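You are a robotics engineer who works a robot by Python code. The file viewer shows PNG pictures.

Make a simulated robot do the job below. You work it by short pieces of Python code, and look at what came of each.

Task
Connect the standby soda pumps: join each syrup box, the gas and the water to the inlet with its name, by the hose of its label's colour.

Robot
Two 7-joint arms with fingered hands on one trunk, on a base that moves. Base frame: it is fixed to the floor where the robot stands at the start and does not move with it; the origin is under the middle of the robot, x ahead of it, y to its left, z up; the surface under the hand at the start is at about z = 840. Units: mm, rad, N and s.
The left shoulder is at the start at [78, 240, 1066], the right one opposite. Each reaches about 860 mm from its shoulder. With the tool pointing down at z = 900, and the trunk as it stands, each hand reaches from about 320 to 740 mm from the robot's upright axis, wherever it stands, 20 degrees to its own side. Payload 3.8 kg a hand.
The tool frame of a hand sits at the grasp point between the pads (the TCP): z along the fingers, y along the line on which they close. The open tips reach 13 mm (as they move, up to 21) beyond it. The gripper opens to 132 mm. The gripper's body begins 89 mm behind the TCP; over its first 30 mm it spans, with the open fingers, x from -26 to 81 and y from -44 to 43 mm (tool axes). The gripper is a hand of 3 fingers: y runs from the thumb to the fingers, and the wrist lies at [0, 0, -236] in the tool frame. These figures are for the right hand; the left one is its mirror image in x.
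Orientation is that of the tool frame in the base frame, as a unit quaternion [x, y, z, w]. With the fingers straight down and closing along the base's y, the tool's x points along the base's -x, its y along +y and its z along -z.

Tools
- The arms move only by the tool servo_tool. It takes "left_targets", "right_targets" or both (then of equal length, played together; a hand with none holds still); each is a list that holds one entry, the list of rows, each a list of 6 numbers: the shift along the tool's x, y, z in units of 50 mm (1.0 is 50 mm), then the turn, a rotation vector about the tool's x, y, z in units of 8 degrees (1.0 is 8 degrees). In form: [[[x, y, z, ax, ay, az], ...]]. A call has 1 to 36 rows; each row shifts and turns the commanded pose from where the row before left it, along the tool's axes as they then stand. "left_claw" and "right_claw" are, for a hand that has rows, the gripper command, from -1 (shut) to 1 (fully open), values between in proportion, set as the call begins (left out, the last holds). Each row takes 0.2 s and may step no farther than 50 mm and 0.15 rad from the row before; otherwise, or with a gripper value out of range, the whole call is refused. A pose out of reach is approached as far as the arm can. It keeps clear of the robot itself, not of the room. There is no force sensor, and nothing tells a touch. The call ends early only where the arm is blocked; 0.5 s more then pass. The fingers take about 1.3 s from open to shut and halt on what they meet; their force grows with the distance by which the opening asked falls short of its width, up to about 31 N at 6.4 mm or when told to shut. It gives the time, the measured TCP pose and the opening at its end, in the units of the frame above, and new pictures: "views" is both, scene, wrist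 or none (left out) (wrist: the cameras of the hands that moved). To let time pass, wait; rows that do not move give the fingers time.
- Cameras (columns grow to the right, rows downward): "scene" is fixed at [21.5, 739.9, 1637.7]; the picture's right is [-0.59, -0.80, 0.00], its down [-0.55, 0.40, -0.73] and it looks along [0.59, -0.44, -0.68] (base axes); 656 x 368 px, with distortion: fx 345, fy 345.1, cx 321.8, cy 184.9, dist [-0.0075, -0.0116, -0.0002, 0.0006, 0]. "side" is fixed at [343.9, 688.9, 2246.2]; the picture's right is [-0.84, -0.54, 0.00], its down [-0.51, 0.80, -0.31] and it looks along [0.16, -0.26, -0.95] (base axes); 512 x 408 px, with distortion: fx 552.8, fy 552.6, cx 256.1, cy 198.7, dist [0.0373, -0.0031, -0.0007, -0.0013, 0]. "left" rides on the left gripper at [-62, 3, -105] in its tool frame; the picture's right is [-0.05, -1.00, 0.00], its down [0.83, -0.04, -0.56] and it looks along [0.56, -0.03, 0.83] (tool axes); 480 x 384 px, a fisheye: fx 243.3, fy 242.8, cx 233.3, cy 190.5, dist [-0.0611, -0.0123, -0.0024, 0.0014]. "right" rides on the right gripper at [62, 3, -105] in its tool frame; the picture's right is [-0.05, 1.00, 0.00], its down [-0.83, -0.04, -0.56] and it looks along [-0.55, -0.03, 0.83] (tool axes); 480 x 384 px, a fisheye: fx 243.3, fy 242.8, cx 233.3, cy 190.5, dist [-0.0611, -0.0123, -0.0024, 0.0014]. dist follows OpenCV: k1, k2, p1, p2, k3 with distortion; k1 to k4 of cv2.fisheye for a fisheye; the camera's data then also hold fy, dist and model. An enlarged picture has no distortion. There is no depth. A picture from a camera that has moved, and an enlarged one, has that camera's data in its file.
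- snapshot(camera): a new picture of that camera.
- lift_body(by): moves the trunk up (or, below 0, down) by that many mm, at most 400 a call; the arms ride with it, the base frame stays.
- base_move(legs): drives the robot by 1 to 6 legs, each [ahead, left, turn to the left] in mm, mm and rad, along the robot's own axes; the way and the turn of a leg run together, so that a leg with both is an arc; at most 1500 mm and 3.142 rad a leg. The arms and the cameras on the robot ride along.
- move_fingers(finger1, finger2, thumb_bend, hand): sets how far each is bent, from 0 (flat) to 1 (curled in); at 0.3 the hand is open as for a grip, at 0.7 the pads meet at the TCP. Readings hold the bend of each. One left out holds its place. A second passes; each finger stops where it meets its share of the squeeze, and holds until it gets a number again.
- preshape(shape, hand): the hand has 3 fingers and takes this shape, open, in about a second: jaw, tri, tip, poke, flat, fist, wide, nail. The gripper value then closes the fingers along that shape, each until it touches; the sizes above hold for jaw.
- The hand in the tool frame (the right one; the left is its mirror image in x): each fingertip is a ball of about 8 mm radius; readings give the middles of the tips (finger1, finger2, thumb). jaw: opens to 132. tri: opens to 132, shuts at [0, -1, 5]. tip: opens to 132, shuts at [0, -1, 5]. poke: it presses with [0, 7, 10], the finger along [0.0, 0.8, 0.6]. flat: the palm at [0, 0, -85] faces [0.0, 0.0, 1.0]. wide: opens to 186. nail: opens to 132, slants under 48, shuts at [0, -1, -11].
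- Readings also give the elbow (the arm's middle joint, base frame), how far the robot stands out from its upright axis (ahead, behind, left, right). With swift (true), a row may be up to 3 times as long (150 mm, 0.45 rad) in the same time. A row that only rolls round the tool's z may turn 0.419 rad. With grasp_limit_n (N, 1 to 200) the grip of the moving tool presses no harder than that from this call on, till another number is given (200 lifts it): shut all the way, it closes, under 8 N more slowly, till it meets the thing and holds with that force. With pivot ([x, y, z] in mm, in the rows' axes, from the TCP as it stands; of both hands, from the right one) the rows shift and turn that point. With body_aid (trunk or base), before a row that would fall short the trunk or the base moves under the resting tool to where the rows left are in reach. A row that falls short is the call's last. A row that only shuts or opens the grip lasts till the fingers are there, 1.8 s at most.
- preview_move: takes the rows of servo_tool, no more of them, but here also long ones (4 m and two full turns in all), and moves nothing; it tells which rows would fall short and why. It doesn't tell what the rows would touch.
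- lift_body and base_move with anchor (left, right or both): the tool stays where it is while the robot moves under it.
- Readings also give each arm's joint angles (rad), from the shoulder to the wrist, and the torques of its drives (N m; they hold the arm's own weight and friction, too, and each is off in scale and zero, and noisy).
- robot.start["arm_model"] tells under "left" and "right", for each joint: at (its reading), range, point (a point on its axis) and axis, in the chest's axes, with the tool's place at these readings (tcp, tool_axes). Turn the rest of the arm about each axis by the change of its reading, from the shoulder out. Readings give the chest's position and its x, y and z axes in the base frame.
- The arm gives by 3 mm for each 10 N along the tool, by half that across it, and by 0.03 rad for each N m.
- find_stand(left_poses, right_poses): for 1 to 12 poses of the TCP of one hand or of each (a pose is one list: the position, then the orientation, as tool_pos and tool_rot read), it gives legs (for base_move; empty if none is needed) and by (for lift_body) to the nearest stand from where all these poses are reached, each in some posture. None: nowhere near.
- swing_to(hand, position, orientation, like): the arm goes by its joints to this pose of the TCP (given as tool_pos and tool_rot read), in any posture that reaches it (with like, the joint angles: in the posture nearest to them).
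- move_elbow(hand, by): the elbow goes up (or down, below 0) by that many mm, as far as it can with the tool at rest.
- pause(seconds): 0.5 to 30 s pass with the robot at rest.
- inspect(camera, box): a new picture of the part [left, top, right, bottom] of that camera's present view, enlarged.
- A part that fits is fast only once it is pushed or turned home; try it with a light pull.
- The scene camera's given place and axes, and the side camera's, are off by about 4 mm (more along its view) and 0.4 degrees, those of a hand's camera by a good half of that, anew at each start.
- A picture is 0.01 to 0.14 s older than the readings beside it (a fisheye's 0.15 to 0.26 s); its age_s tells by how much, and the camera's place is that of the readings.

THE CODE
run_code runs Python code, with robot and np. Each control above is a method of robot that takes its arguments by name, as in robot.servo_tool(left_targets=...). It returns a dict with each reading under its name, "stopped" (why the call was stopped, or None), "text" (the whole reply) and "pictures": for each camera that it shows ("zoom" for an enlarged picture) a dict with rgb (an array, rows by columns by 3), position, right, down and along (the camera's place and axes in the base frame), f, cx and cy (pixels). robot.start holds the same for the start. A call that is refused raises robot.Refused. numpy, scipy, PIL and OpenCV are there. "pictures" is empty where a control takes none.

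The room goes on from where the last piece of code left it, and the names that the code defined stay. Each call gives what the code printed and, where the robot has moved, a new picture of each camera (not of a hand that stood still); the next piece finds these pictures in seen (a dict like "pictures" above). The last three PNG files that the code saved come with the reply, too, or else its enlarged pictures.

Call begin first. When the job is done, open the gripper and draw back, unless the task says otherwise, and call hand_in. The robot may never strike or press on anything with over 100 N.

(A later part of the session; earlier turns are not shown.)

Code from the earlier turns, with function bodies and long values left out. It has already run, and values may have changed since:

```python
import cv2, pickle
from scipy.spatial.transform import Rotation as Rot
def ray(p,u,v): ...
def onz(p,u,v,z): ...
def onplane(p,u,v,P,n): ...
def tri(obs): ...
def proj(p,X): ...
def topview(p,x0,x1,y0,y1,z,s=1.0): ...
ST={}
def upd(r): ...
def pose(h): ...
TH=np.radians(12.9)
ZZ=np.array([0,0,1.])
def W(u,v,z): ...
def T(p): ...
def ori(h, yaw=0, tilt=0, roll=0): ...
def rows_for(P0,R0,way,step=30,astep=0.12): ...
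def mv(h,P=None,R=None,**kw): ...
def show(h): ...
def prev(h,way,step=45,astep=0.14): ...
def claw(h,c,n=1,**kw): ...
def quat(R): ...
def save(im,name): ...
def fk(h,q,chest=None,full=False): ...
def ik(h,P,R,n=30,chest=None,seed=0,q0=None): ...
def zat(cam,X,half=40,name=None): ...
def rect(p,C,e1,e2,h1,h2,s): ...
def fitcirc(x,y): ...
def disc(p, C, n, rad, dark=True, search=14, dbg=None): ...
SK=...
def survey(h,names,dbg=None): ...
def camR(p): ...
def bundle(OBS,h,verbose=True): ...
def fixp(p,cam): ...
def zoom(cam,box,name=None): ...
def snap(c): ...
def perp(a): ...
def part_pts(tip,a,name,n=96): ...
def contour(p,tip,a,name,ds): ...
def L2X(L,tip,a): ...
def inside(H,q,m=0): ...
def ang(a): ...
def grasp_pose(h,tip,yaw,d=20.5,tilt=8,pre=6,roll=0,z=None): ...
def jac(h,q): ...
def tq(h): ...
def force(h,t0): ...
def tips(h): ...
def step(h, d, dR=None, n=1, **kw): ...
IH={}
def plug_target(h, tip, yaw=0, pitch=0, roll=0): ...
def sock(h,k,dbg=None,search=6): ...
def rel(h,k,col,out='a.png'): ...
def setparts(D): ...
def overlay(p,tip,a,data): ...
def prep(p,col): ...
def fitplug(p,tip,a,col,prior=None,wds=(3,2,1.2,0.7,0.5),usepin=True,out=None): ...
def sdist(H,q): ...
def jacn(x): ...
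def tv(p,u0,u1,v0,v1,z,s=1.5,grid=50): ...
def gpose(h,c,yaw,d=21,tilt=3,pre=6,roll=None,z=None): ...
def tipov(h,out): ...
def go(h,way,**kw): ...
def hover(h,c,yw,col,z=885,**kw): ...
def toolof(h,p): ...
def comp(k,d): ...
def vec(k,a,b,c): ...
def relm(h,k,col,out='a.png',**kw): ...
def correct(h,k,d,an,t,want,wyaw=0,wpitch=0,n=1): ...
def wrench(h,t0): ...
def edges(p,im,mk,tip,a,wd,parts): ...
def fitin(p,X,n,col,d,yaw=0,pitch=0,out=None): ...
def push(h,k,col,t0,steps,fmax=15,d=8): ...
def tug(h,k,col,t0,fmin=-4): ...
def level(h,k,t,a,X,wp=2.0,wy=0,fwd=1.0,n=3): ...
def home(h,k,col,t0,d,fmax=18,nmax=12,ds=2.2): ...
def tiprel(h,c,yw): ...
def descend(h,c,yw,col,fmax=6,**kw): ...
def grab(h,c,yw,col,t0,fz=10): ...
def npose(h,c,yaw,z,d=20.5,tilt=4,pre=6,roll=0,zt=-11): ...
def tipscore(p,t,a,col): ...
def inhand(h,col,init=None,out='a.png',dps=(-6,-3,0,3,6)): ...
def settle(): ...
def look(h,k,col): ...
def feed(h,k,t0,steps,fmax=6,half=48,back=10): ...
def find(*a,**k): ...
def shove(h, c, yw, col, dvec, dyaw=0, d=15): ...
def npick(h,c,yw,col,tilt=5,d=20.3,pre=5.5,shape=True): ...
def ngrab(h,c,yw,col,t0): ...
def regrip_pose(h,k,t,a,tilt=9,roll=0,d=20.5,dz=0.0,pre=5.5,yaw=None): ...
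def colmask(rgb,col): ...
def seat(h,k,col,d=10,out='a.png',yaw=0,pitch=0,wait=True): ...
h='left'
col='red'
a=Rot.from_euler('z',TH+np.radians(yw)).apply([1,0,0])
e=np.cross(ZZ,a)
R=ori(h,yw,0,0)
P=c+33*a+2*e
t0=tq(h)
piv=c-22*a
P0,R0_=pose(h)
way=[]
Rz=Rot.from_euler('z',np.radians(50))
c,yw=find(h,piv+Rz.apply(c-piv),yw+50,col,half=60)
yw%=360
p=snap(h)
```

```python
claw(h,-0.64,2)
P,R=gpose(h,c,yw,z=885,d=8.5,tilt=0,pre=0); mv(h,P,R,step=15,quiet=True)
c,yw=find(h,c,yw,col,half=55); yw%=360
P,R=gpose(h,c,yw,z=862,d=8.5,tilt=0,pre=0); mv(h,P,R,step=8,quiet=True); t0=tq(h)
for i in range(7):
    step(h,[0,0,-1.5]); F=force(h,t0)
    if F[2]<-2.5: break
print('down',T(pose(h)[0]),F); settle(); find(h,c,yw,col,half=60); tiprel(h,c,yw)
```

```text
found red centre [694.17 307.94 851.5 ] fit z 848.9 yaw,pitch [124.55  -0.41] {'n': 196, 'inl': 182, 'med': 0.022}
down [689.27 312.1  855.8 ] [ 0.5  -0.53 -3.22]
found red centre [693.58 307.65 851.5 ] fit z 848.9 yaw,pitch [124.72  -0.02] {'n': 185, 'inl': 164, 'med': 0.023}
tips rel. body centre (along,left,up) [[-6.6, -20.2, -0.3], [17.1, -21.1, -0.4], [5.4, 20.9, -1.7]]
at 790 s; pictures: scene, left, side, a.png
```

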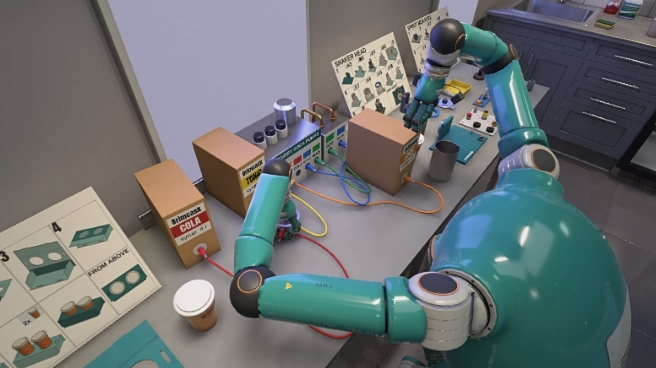

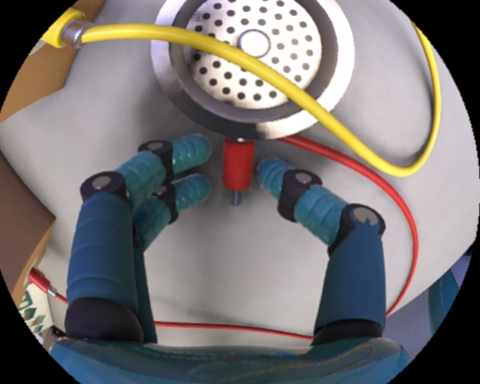

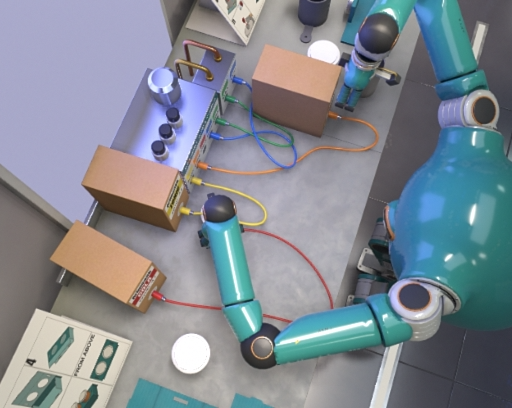

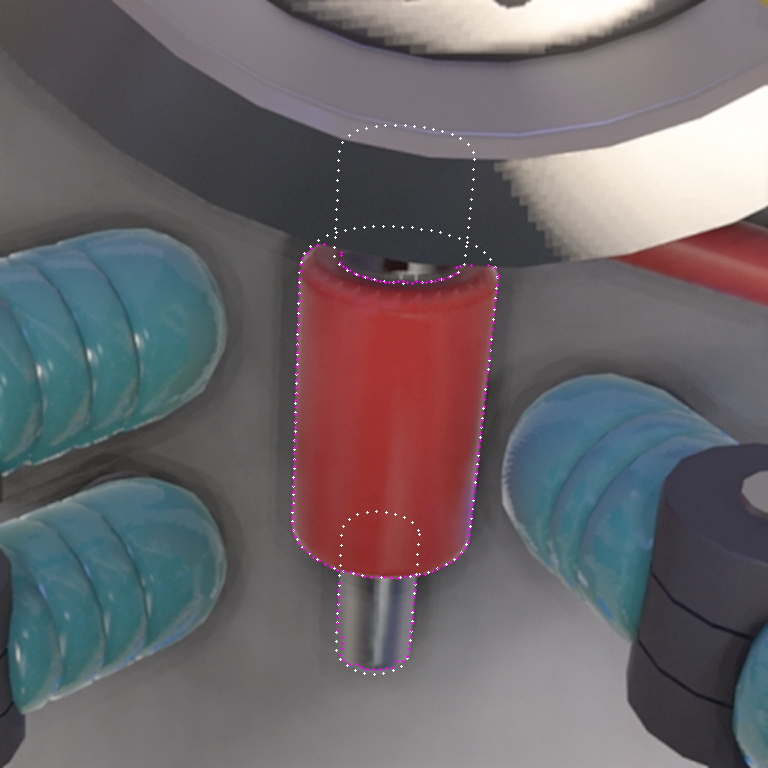

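```python
claw(h,-1,3,grasp_limit_n=8); print('w',ST[h+'_gripper_width'])
a=Rot.from_euler('z',TH+np.radians(yw)).apply([1,0,0])
step(h,a*28+[0,0,1.5],n=4); print('w',ST[h+'_gripper_width'])
step(h,W(8,36,0),np.radians(-85)*ZZ,n=16); print('w',ST[h+'_gripper_width'],T(pose(h)[0]))
claw(h,-0.6,3,grasp_limit_n=200); P,R=pose(h); step(h,[0,0,45],n=2)
P[2]=851.5; c,yw=find(h,P-4*R[:,0],yw-85,col,half=65)
p=snap(h); save(tv(p,560,800,200,460,850,3),'b.png')
```

```text
w 10.7
w 11.0
w 10.6 [701.16 355.95 854.5 ]
found red centre [707.   345.07 851.5 ] fit z 850.9 yaw,pitch [26.26  1.7 ] {'n': 193, 'inl': 179, 'med': 0.027}
at 800 s; pictures: scene, left, side, a.png, b.png
```

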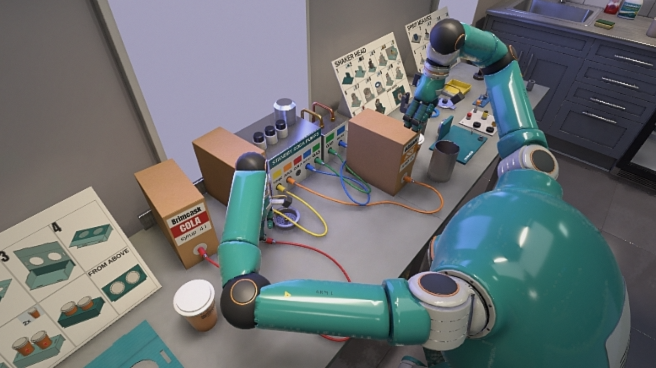

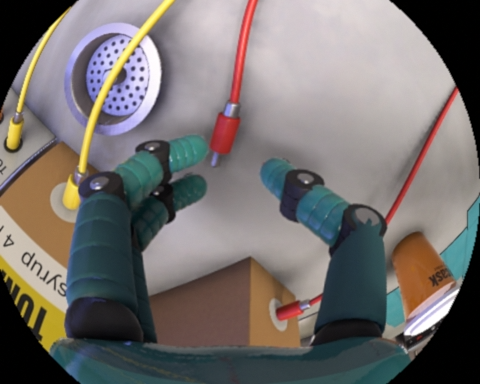

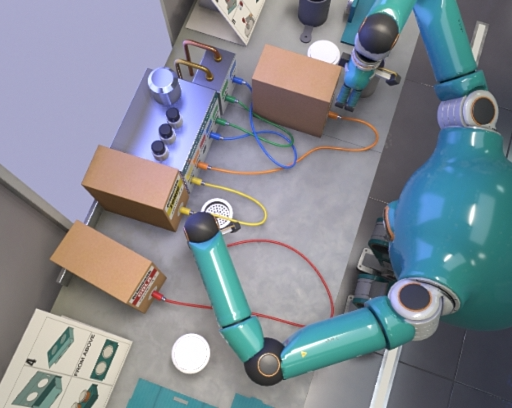

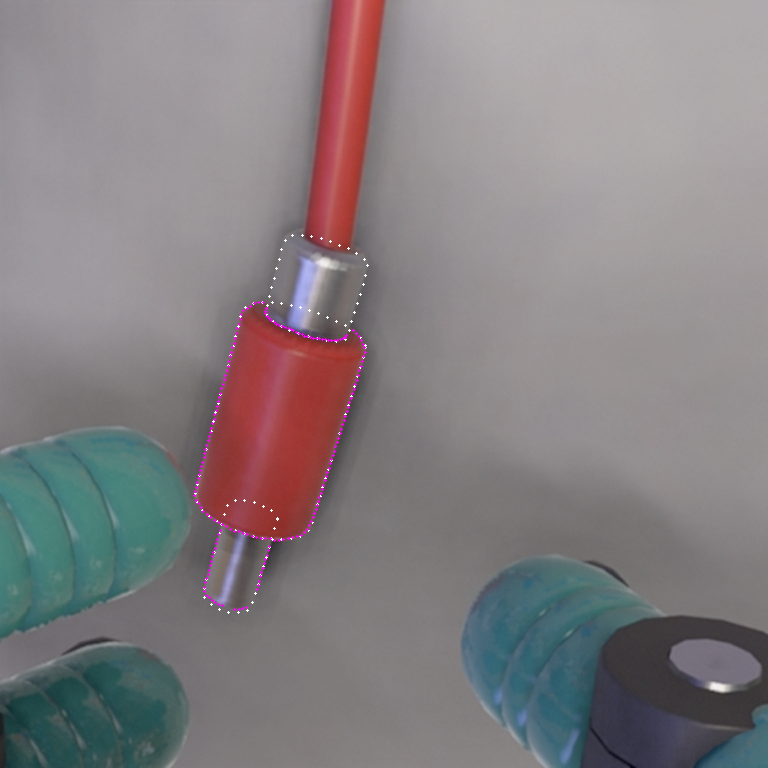

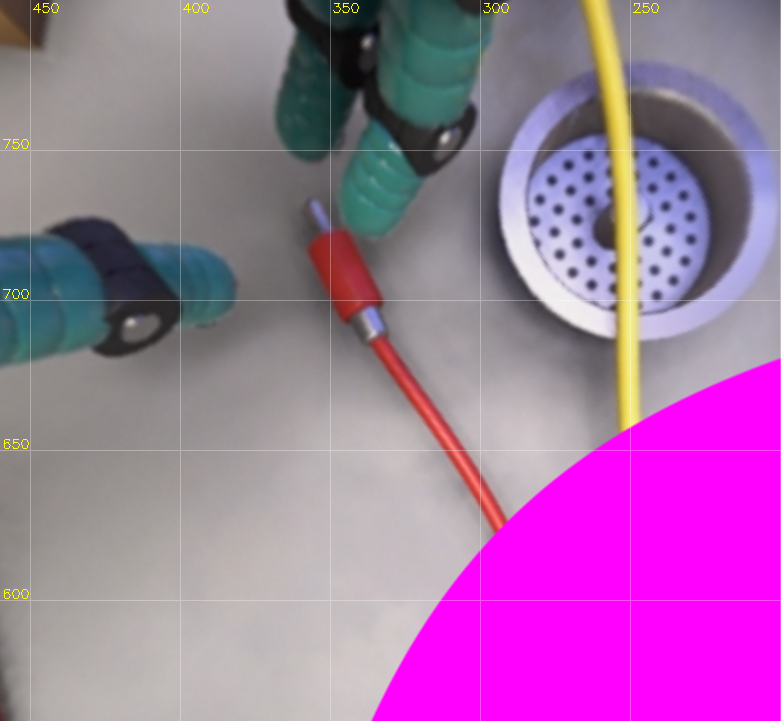

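```python
c,yw=hover(h,c,yw,col,z=885)
shove(h,c,yw,col,W(-6,42,0),dyaw=8,d=14)
c,yw=find(h,c+W(-3,36,0),yw+6,col,half=65)
```

```text
left uvz [700.77 341.27 885.1 ] zaxis [ 0.07 -0.03 -1.  ] w 25.3 q [ 1.71  1.14 -0.98  1.67  1.53 -1.67 -0.3 ] elb [ 482.43  565.06 1074.5 ]
found red centre [705.83 344.07 851.5 ] fit z 850.2 yaw,pitch [26.43  1.1 ] {'n': 188, 'inl': 173, 'med': 0.029}
down [704.79 345.37 855.9 ] [ 0.53 -1.14 -4.  ]
w 13.6
found red centre [696.86 384.46 851.5 ] fit z 848.1 yaw,pitch [37.01  1.26] {'n': 186, 'inl': 172, 'med': 0.021}
at 811 s; pictures: scene, left, side, a.png
```

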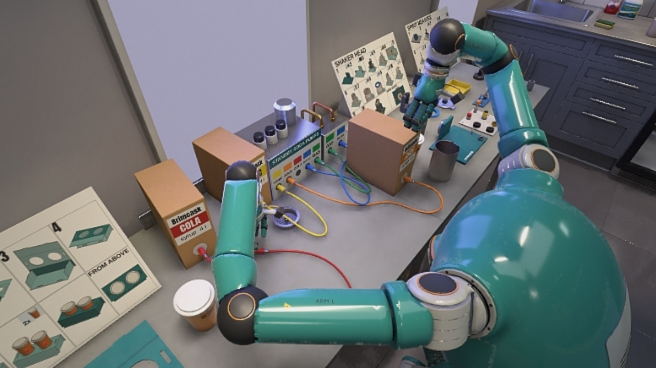

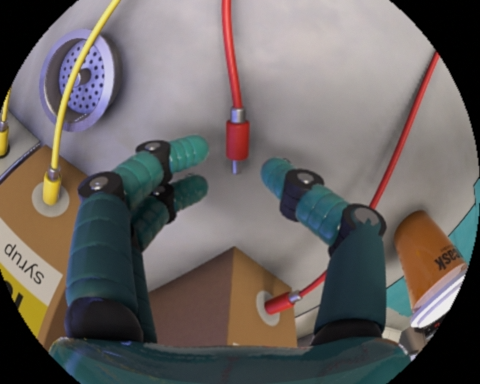

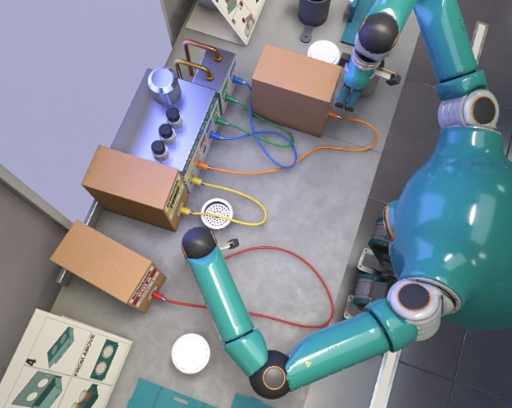

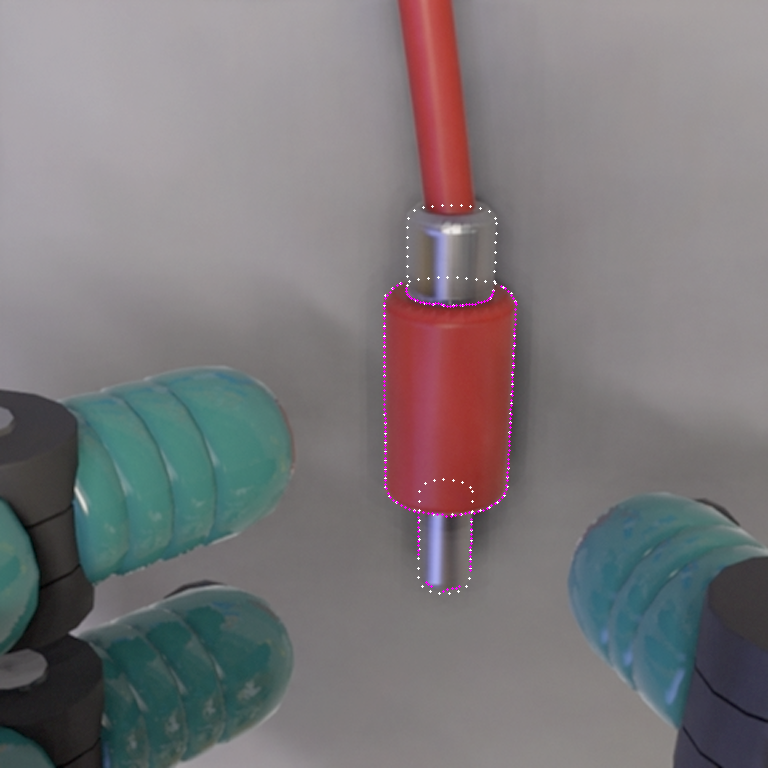

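```python
step(h,[0,0,15])
c,yw,t0=npick(h,c,yw,col,tilt=5,d=19.5)
```

```text
found red centre [698.78 386.   849.5 ] fit z 850.0 yaw,pitch [36.96  0.38] {'n': 193, 'inl': 183, 'med': 0.03}
found red centre [696.99 384.72 849.5 ] fit z 849.3 yaw,pitch [37.04  0.44] {'n': 187, 'inl': 175, 'med': 0.026}
tips rel. body centre (along,left,up) [[-19.0, -18.9, 7.5], [4.5, -21.4, 8.8], [-3.2, 22.6, 9.7]]
down [695.07 381.76 836.1 ] [847.42 846.84 847.99] [-0.16 -0.43 -6.48]
found red centre [699.21 384.49 849.5 ] fit z 849.6 yaw,pitch [36.86  0.49] {'n': 188, 'inl': 178, 'med': 0.034}
tips rel. body centre (along,left,up) [[-19.2, -19.3, -0.8], [4.4, -23.0, -1.4], [-3.8, 20.9, -0.2]]
at 823 s; pictures: scene, left, side, a.png, c.png
```

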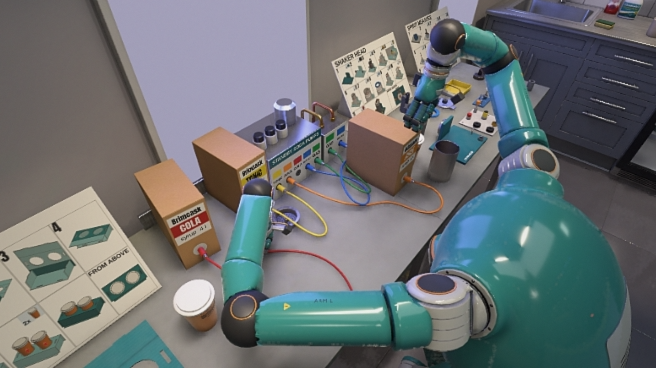

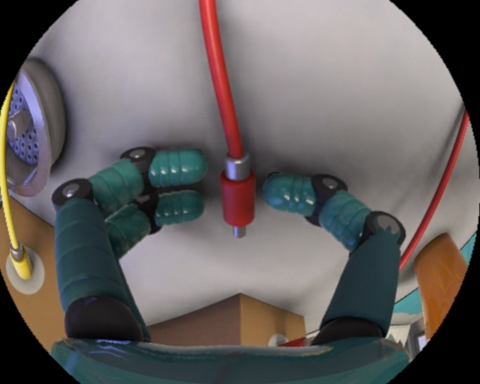

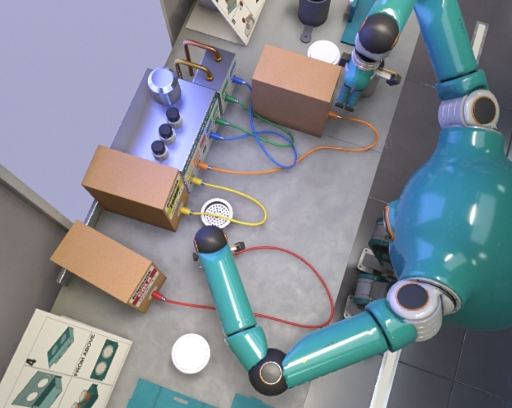

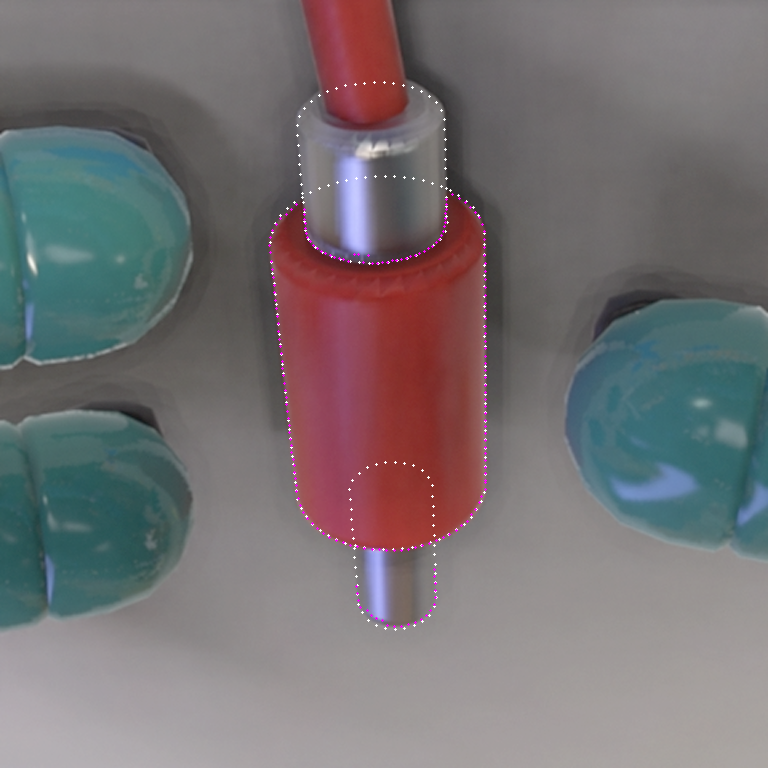

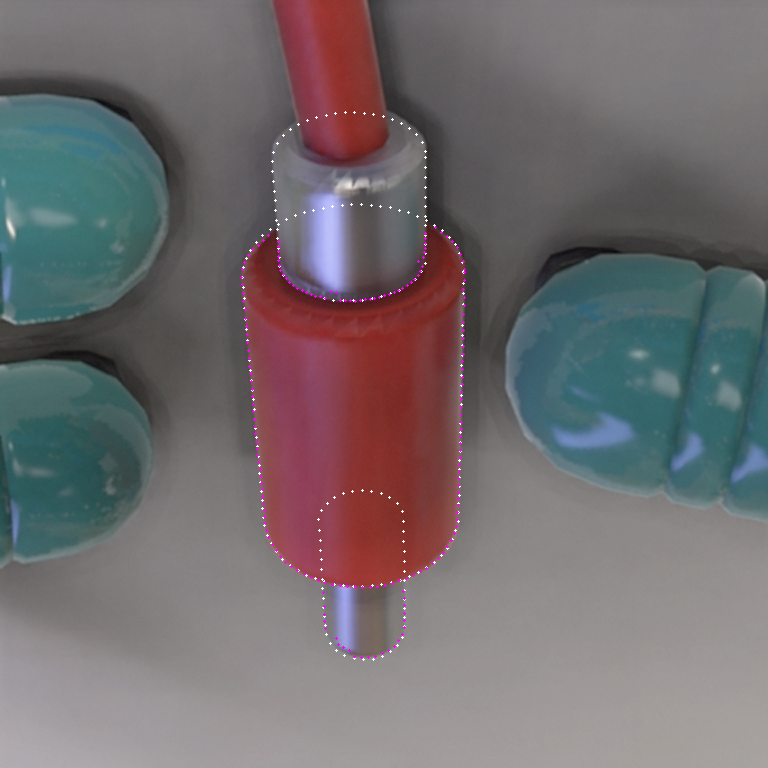

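```python
ngrab(h,c,yw,col,t0)
if ST['left_gripper_width']>7:
    go(h,[(W(690,375,925),ori(h,28,4,0)),(W(685,300,955),ori(h,12,3,0)),(W(690,200,955),ori(h,-8,3,0)),(W(700,100,930),ori(h,-18,3,0))],step=15,astep=0.08); settle()
    inhand(h,col)
    p=snap(h); save(tv(p,560,820,-30,230,850,3),'b.png')
```

```text
13.2 [[-11.9, 11.4, -13.1], [11.5, 11.9, -11.8], [0.2, -15.5, -13.8]] [-0.69  0.59 -4.22]
tip tool [36.68 -2.88 -9.63] yaw,pitch tool [-5.76  4.05] | world [721.94 404.04 869.85] [37.52  0.91] {'n': 160, 'inl': 113, 'med': 0.033} w 10.7 [(133, 2.6), (134, 2.6), (134, 2.5), (134, 2.6), (136, 0.6)]
[[-11.9, 11.9, -12.0], [12.1, 11.4, -11.1], [0.2, -14.8, -13.1]]
left uvz [699.56 100.36 930.6 ] zaxis [ 0.05 -0.02 -1.  ] w 10.5 q [ 2.04  0.53 -1.12  1.27  1.52 -1.73 -0.7 ] elb [ 548.08  363.93 1109.1 ]
tip tool [ 37.02  -2.23 -11.3 ] yaw,pitch tool [-4.31 -0.29] | world [733.31  90.33 944.25] [-13.77   3.47] {'n': 161, 'inl': 125, 'med': 0.036} w 10.3 [(120, 3.5), (120, 3.4), (120, 3.3), (119, 3.3), (88, -4.5)]
at 835 s; pictures: scene, left, side, a.png, b.png
```

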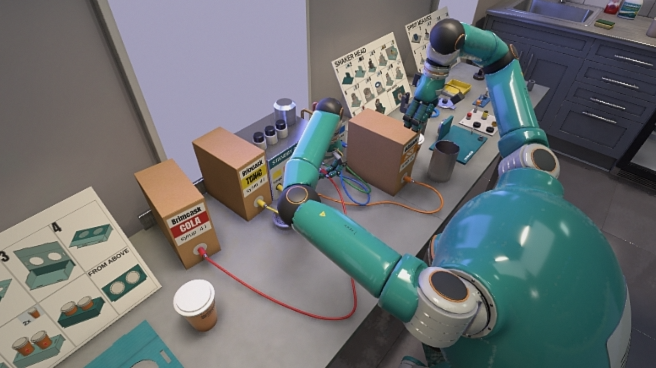

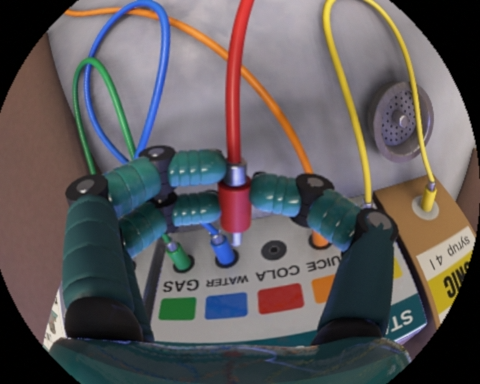

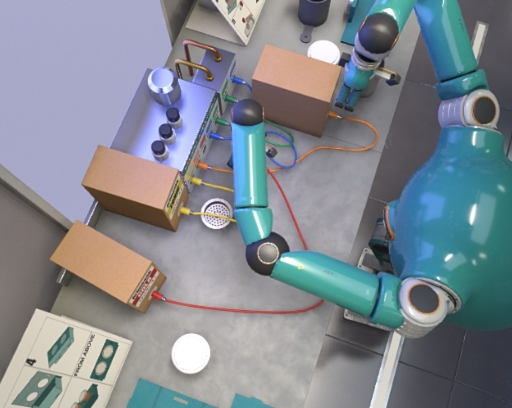

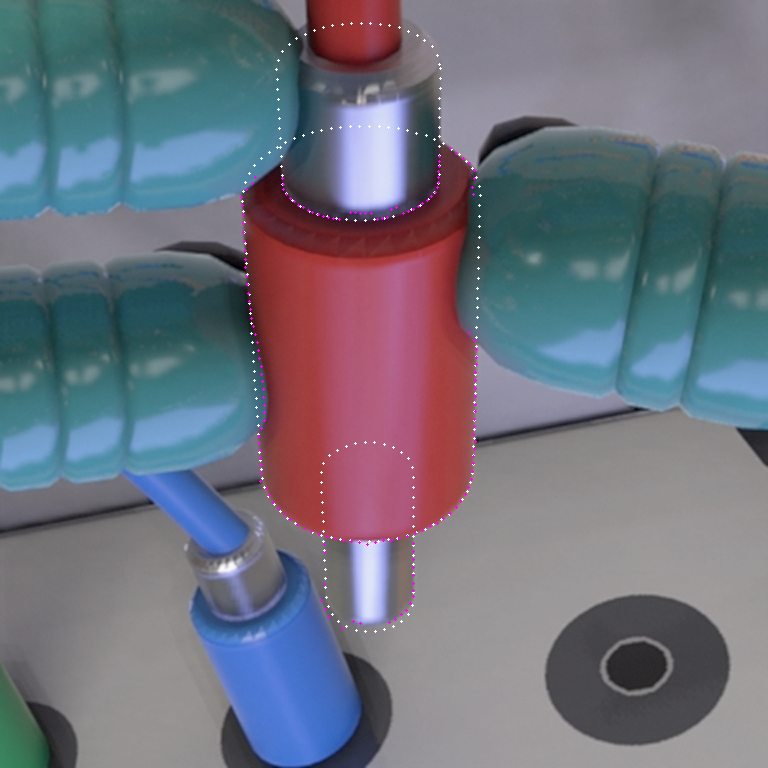

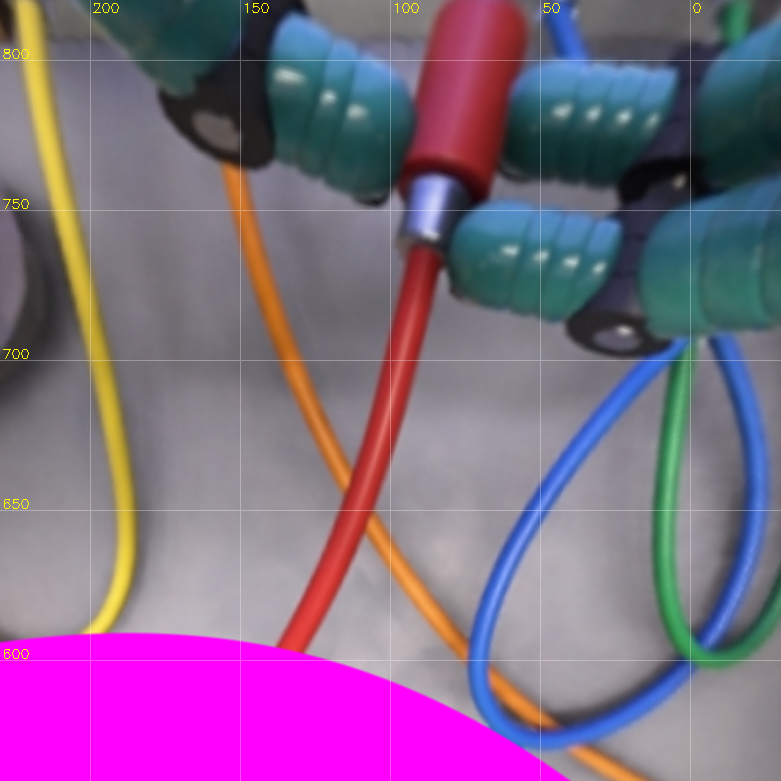

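```python
P,R=plug_target(h,W(748,80,862),-8,2,0); mv(h,P,R,step=12); t0=tq(h)
for i in range(10):
    step(h,[0,0,-1.6]); F=force(h,t0)
    if F[2]<-2.5: break
print(T(pose(h)[0]),F,tips(h)[:,2])
claw(h,-0.66,3,grasp_limit_n=200); settle()
P,R=pose(h); c=P+R@(IH[h][0]-27*IH[h][1]); c,yw=find(h,c,-8,col,half=60,z=849.5,out='b.png')
step(h,[0,0,75],n=4)
c,yw=find(h,c,yw,col,half=50)
```

```text
left uvz [709.98  88.53 848.3 ] zaxis [ 0.03 -0.   -1.  ] w 9.7 q [ 1.96  0.45 -1.2   1.17  1.46 -1.62 -0.65] elb [ 551.43  344.08 1068.7 ]
[710.31  86.81 837.4 ] [ 1.02 -0.29 -4.39] [849.35 846.89 851.08]
found red centre [715.96  81.28 849.5 ] fit z 849.4 yaw,pitch [-25.85  -1.59] {'n': 188, 'inl': 147, 'med': 0.048}
found red centre [702.89  64.21 851.5 ] fit z 850.1 yaw,pitch [-44.14  -1.58] {'n': 180, 'inl': 162, 'med': 0.054}
at 849 s; pictures: scene, left, side, b.png, a.png
```

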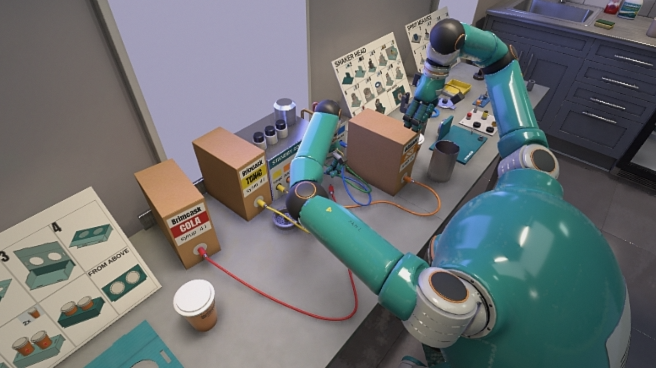

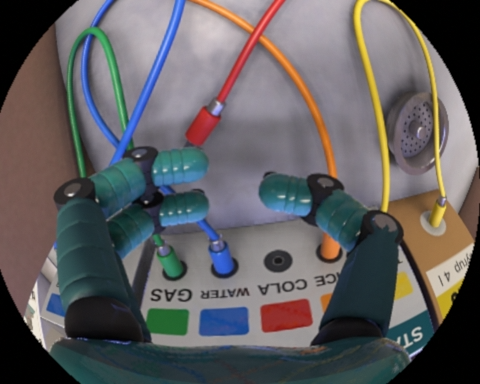

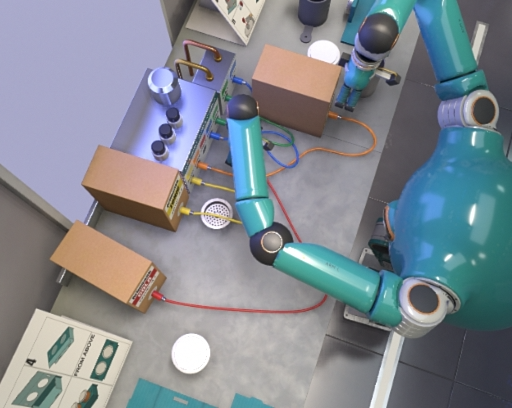

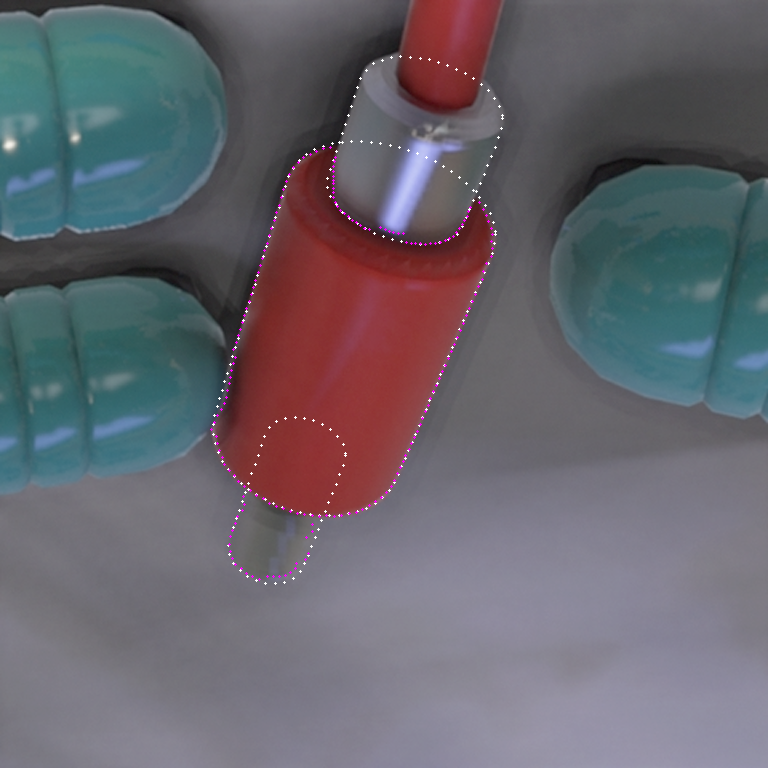

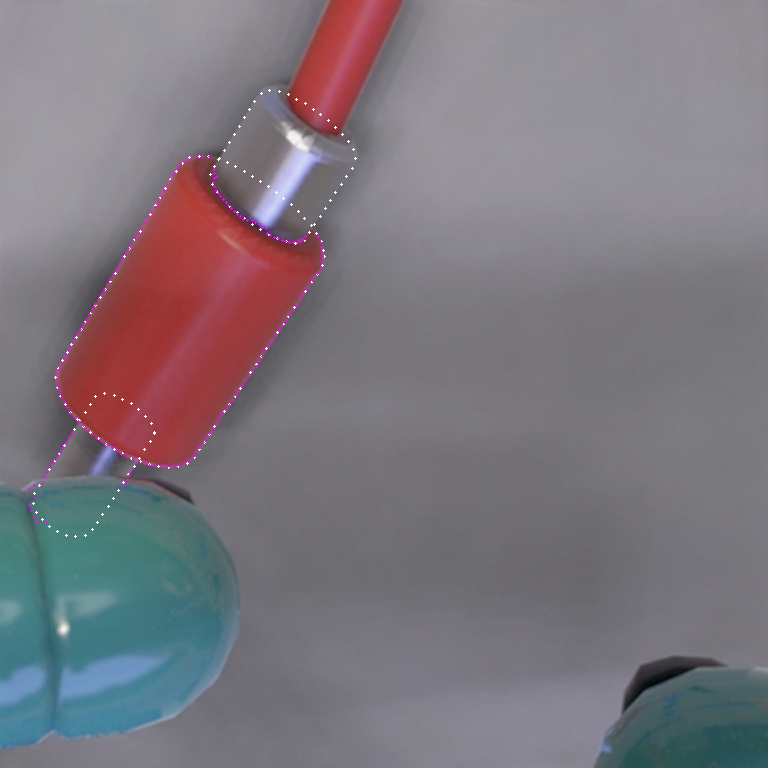

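```python
mv(h,W(690,215,950),ori(h,-20,3,0),step=25,quiet=True)
upd(robot.preshape(shape='jaw',hand=h)); claw(h,-0.62,5)
r=upd(robot.base_move(legs=[[0,-90,0]])); print(r['stopped'],T(pose(h)[0]))
c,yw=hover(h,c,yw,col,z=900)
p=snap(h); save(tv(p,590,820,-40,200,850,3),'b.png')
```

```text
None [691.09 126.1  950.9 ]
left uvz [696.    69.57 900.1 ] zaxis [-0.01 -0.07 -1.  ] w 23.9 q [ 1.92  0.7  -1.08  1.41  1.56 -1.7  -1.32] elb [ 544.83  337.18 1082.5 ]
found red centre [702.82  65.61 851.5 ] fit z 849.2 yaw,pitch [-43.74  -2.41] {'n': 190, 'inl': 166, 'med': 0.037}
at 859 s; pictures: scene, right, left, side, a.png, b.png
```

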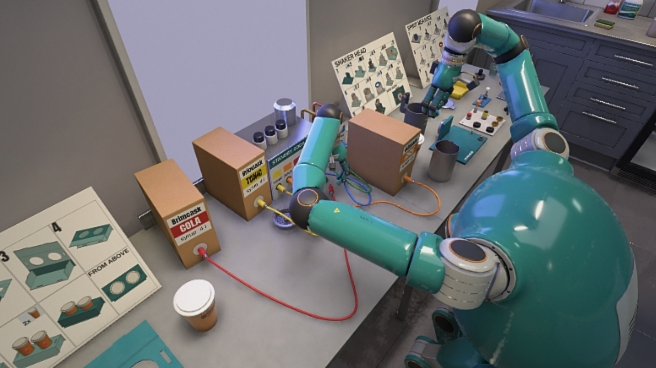

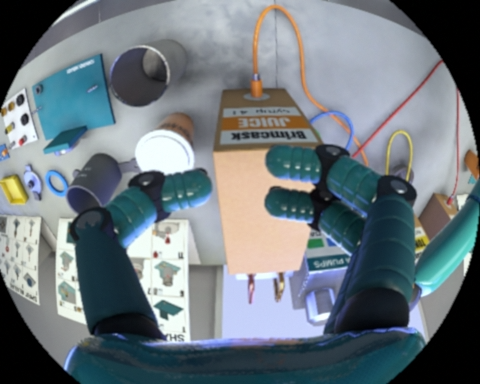

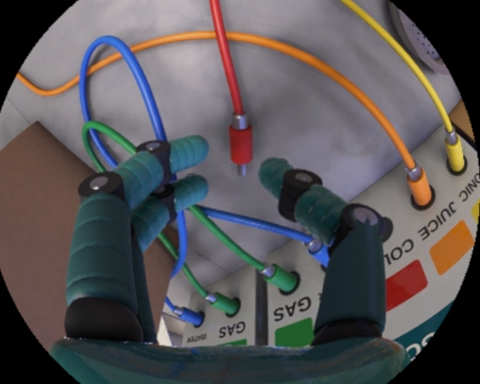

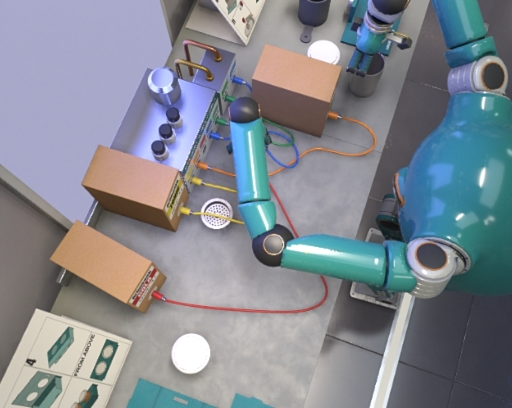

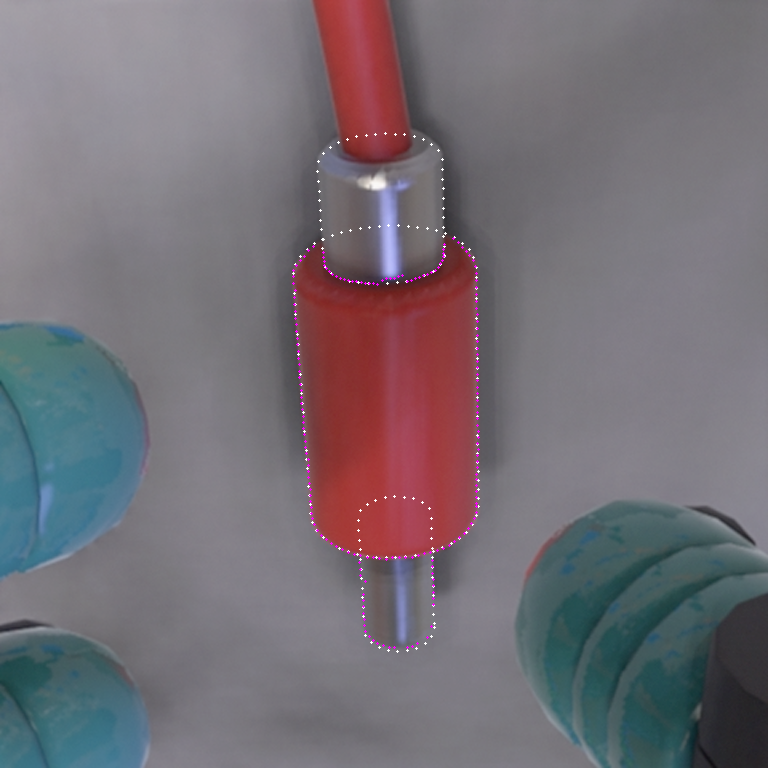

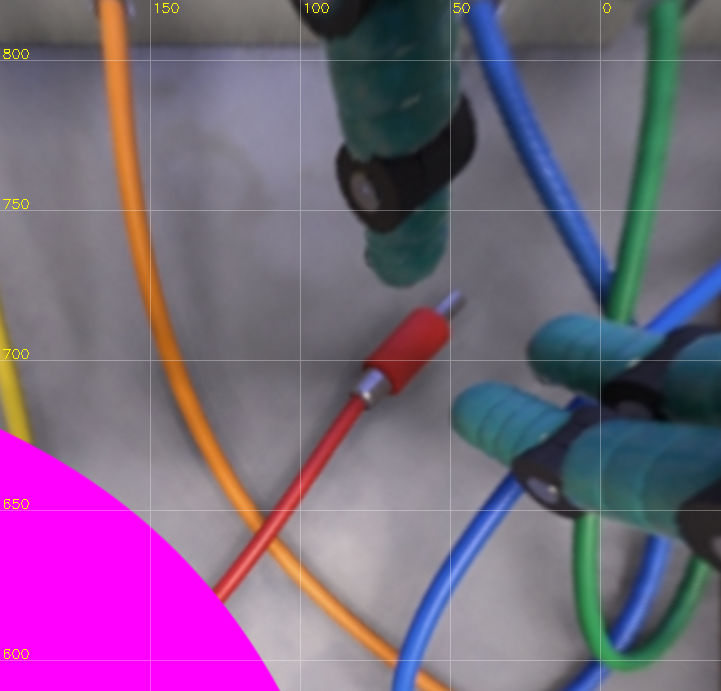

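```python
c,yw,t0=descend(h,c,yw,col,fmax=9,tilt=2,d=20.5)
```

```text
found red centre [703.08  64.6  850.  ] fit z 849.0 yaw,pitch [-43.63  -2.55] {'n': 193, 'inl': 180, 'med': 0.042}
[698.98  70.94 858.7 ] [854.84 855.11 854.13] [ 0.13  0.11 -0.35]
[698.05  70.03 855.8 ] [851.94 852.21 851.23] [-0.16  0.24 -1.14]
[698.19  70.2  855.4 ] [851.51 851.82 850.85] [-0.37 -0.21 -2.75]
[697.92  70.36 855.5 ] [851.57 851.87 850.99] [ 0.08 -0.96 -5.53]
[698.04  70.44 855.  ] [851.04 851.33 851.34] [-0.07 -0.83 -6.1 ]
[697.92  70.36 855.1 ] [851.07 851.39 850.96] [ 0.38 -1.15 -7.88]
[697.92  70.36 855.5 ] [851.47 851.79 851.36] [ 0.35 -1.37 -9.71]
found red centre [702.87  64.21 850.  ] fit z 849.4 yaw,pitch [-43.71  -2.63] {'n': 190, 'inl': 177, 'med': 0.051}
tips rel. body centre (along,left,up) [[-21.7, -19.4, 0.9], [1.5, -21.4, 1.3], [-5.3, 21.8, 0.9]]
at 867 s; pictures: scene, left, side, a.png
```

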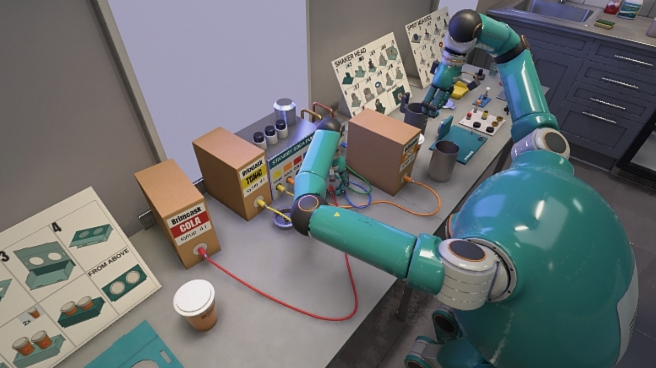

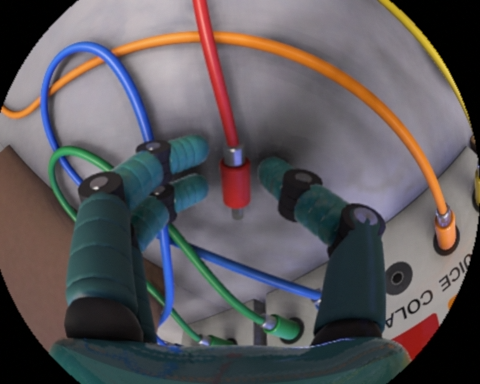

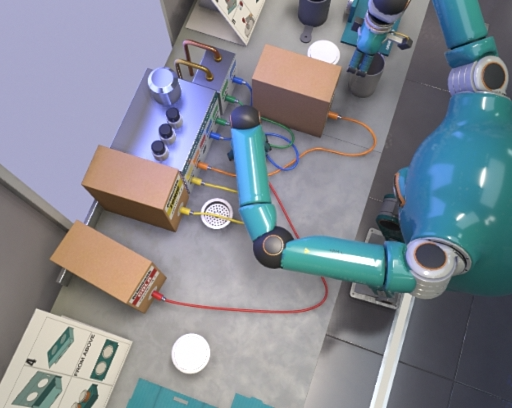

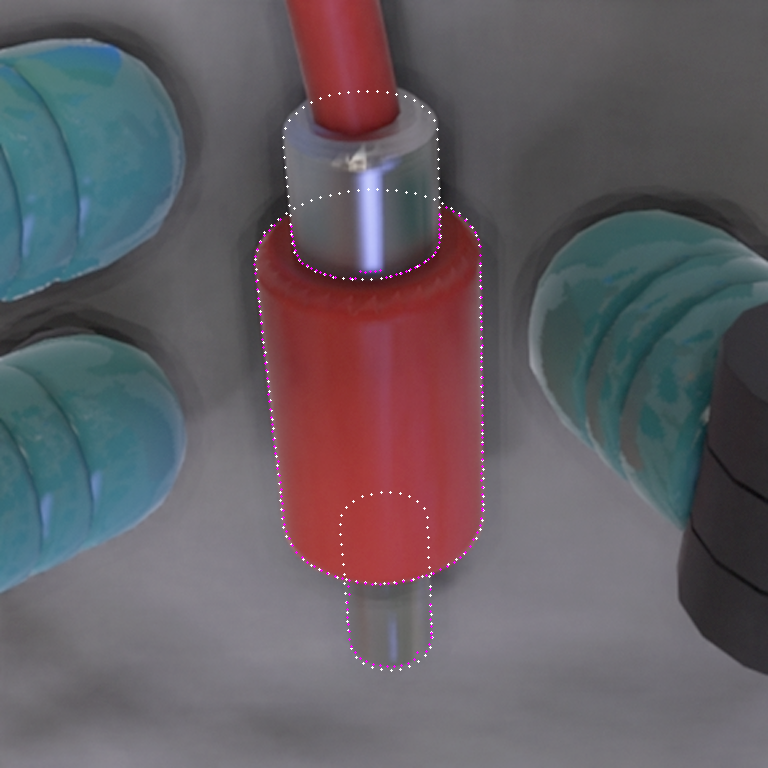

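```python
a=Rot.from_euler('z',TH+np.radians(yw)).apply([1,0,0])
step(h,[0,0,7]); step(h,a*1.6); step(h,[0,0,-7],n=2); print(force(h,t0),T(pose(h)[0]))
claw(h,-1,3,grasp_limit_n=12); print('w',ST[h+'_gripper_width'],ST[h+'_fingertips'],force(h,t0))
P,R=pose(h); IH[h]=(R.T@(c+27*a-P),R.T@a)
inhand(h,col,out='b.png')
step(h,[0,0,18],n=3); settle(); inhand(h,col); print(ST[h+'_fingertips'])
```

```text
[ 0.94 -3.16 -8.22] [699.63  68.85 856.3 ]
w 11.5 [[-12.2, 12.7, 5.5], [11.8, 11.4, 4.9], [0.2, -15.3, 3.9]] [-1.57 -2.19 -7.22]
tip tool [31.56 -3.67  6.56] yaw,pitch tool [-6.97  4.47] | world [723.55  47.57 848.6 ] [-42.96  -2.88] {'n': 149, 'inl': 126, 'med': 0.056} w 11.5 [(117, -1.5), (118, -1.6), (119, -1.8), (122, -1.9), (124, -3.5)]
tip tool [32.14 -3.45  7.1 ] yaw,pitch tool [-6.82  3.67] | world [722.21  45.81 860.7 ] [-43.21  -2.23] {'n': 148, 'inl': 113, 'med': 0.05} w 10.6 [(105, -1.7), (105, -2.0), (106, -2.1), (106, -2.3), (101, -4.3)]
[[-12.2, 12.7, 5.5], [12.5, 11.5, 4.9], [0.2, -15.3, 3.9]]
at 872 s; pictures: scene, left, side, b.png, a.png
```

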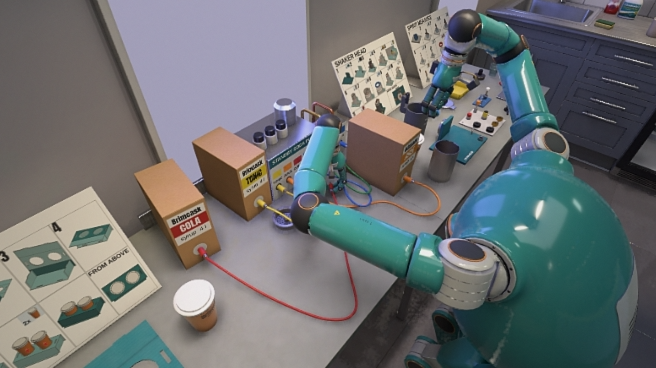

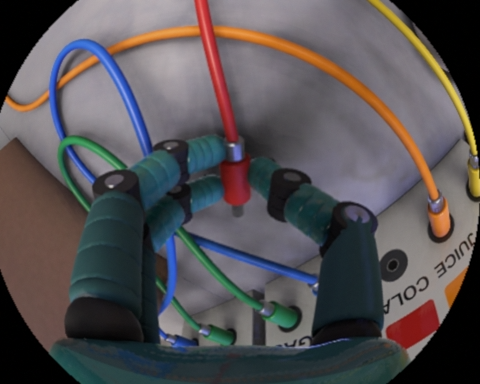

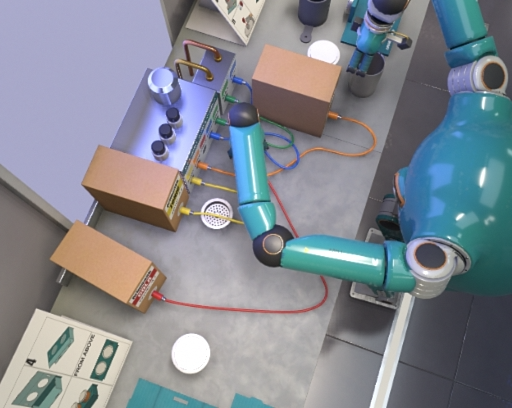

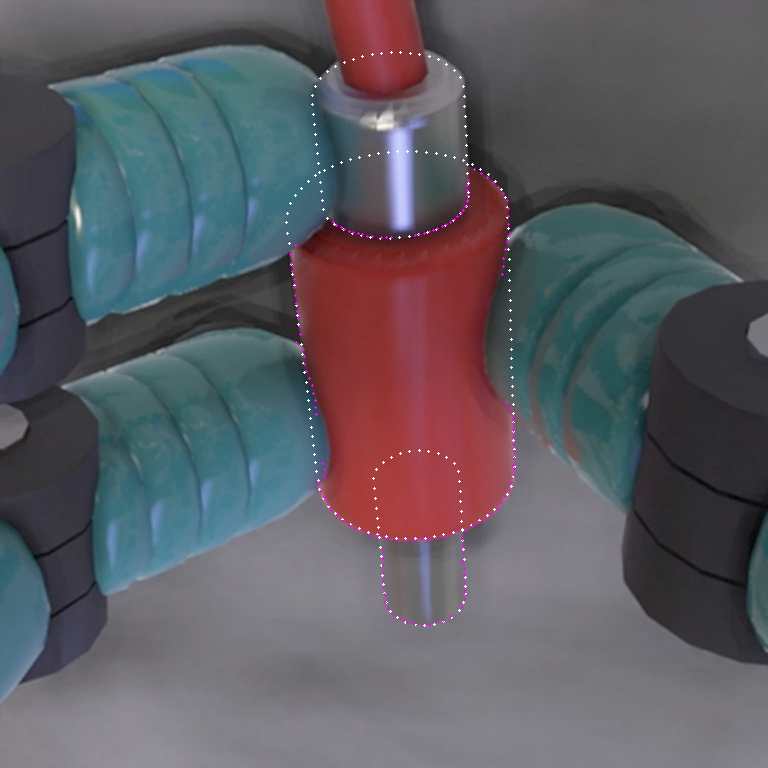

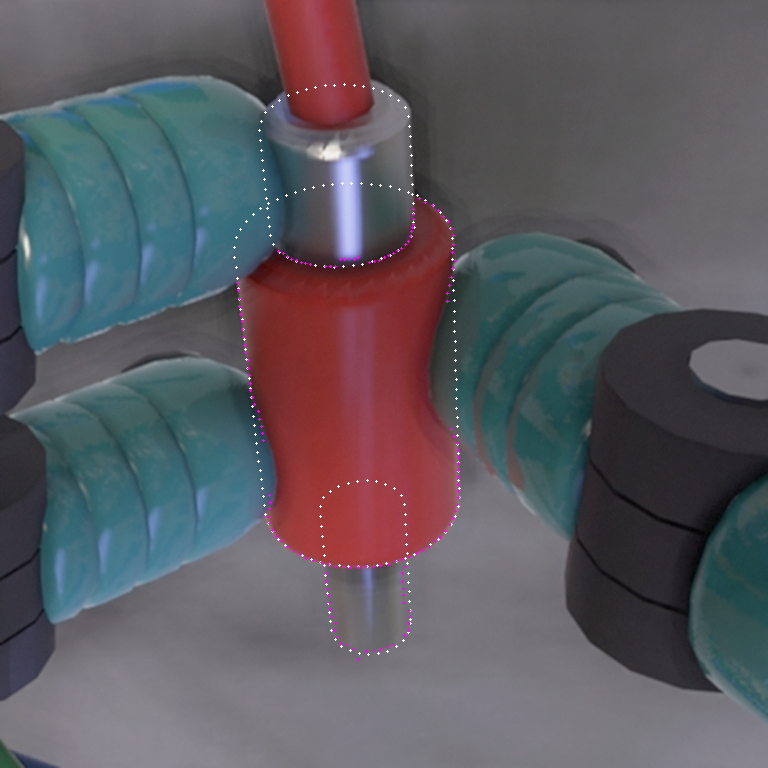

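```python
k='cola'; SK[k]=W(813.4,105.5,890.4)
P1,R1=plug_target(h,SK[k]+vec(k,-55,-14,-6),-15,1,0); P2,R2=plug_target(h,SK[k]+vec(k,-10,0,0),0,3.2,0)
go(h,[(P1,R1),(P2,R2)],step=12,astep=0.07)
d,an,t,X,f=look(h,k,col)
```

```text
left uvz [771.19 104.47 894.8 ] zaxis [ 0.12 -0.   -0.99] w 10.6 q [ 1.93  0.68 -1.12  1.21  1.41 -1.64 -0.75] elb [ 546.09  331.04 1085.  ]
tip tool [32.4  -3.08  7.5 ] yaw,pitch tool [-6.17  3.74] | world [802.94 104.13 890.01] [-0.13  3.23] {'n': 137, 'inl': 123, 'med': 0.049} w 10.6 [(111, 3.6), (116, 3.4), (118, 3.3), (118, 3.2), (110, 2.2)]
  socket cola [813.09 105.89 890.2 ] r 12.23 n 107 | tip-socket [-10.15  -1.75  -0.18] yaw,pitch [-0.13  3.23]
at 875 s; pictures: scene, left, side, b.png, a.png
```

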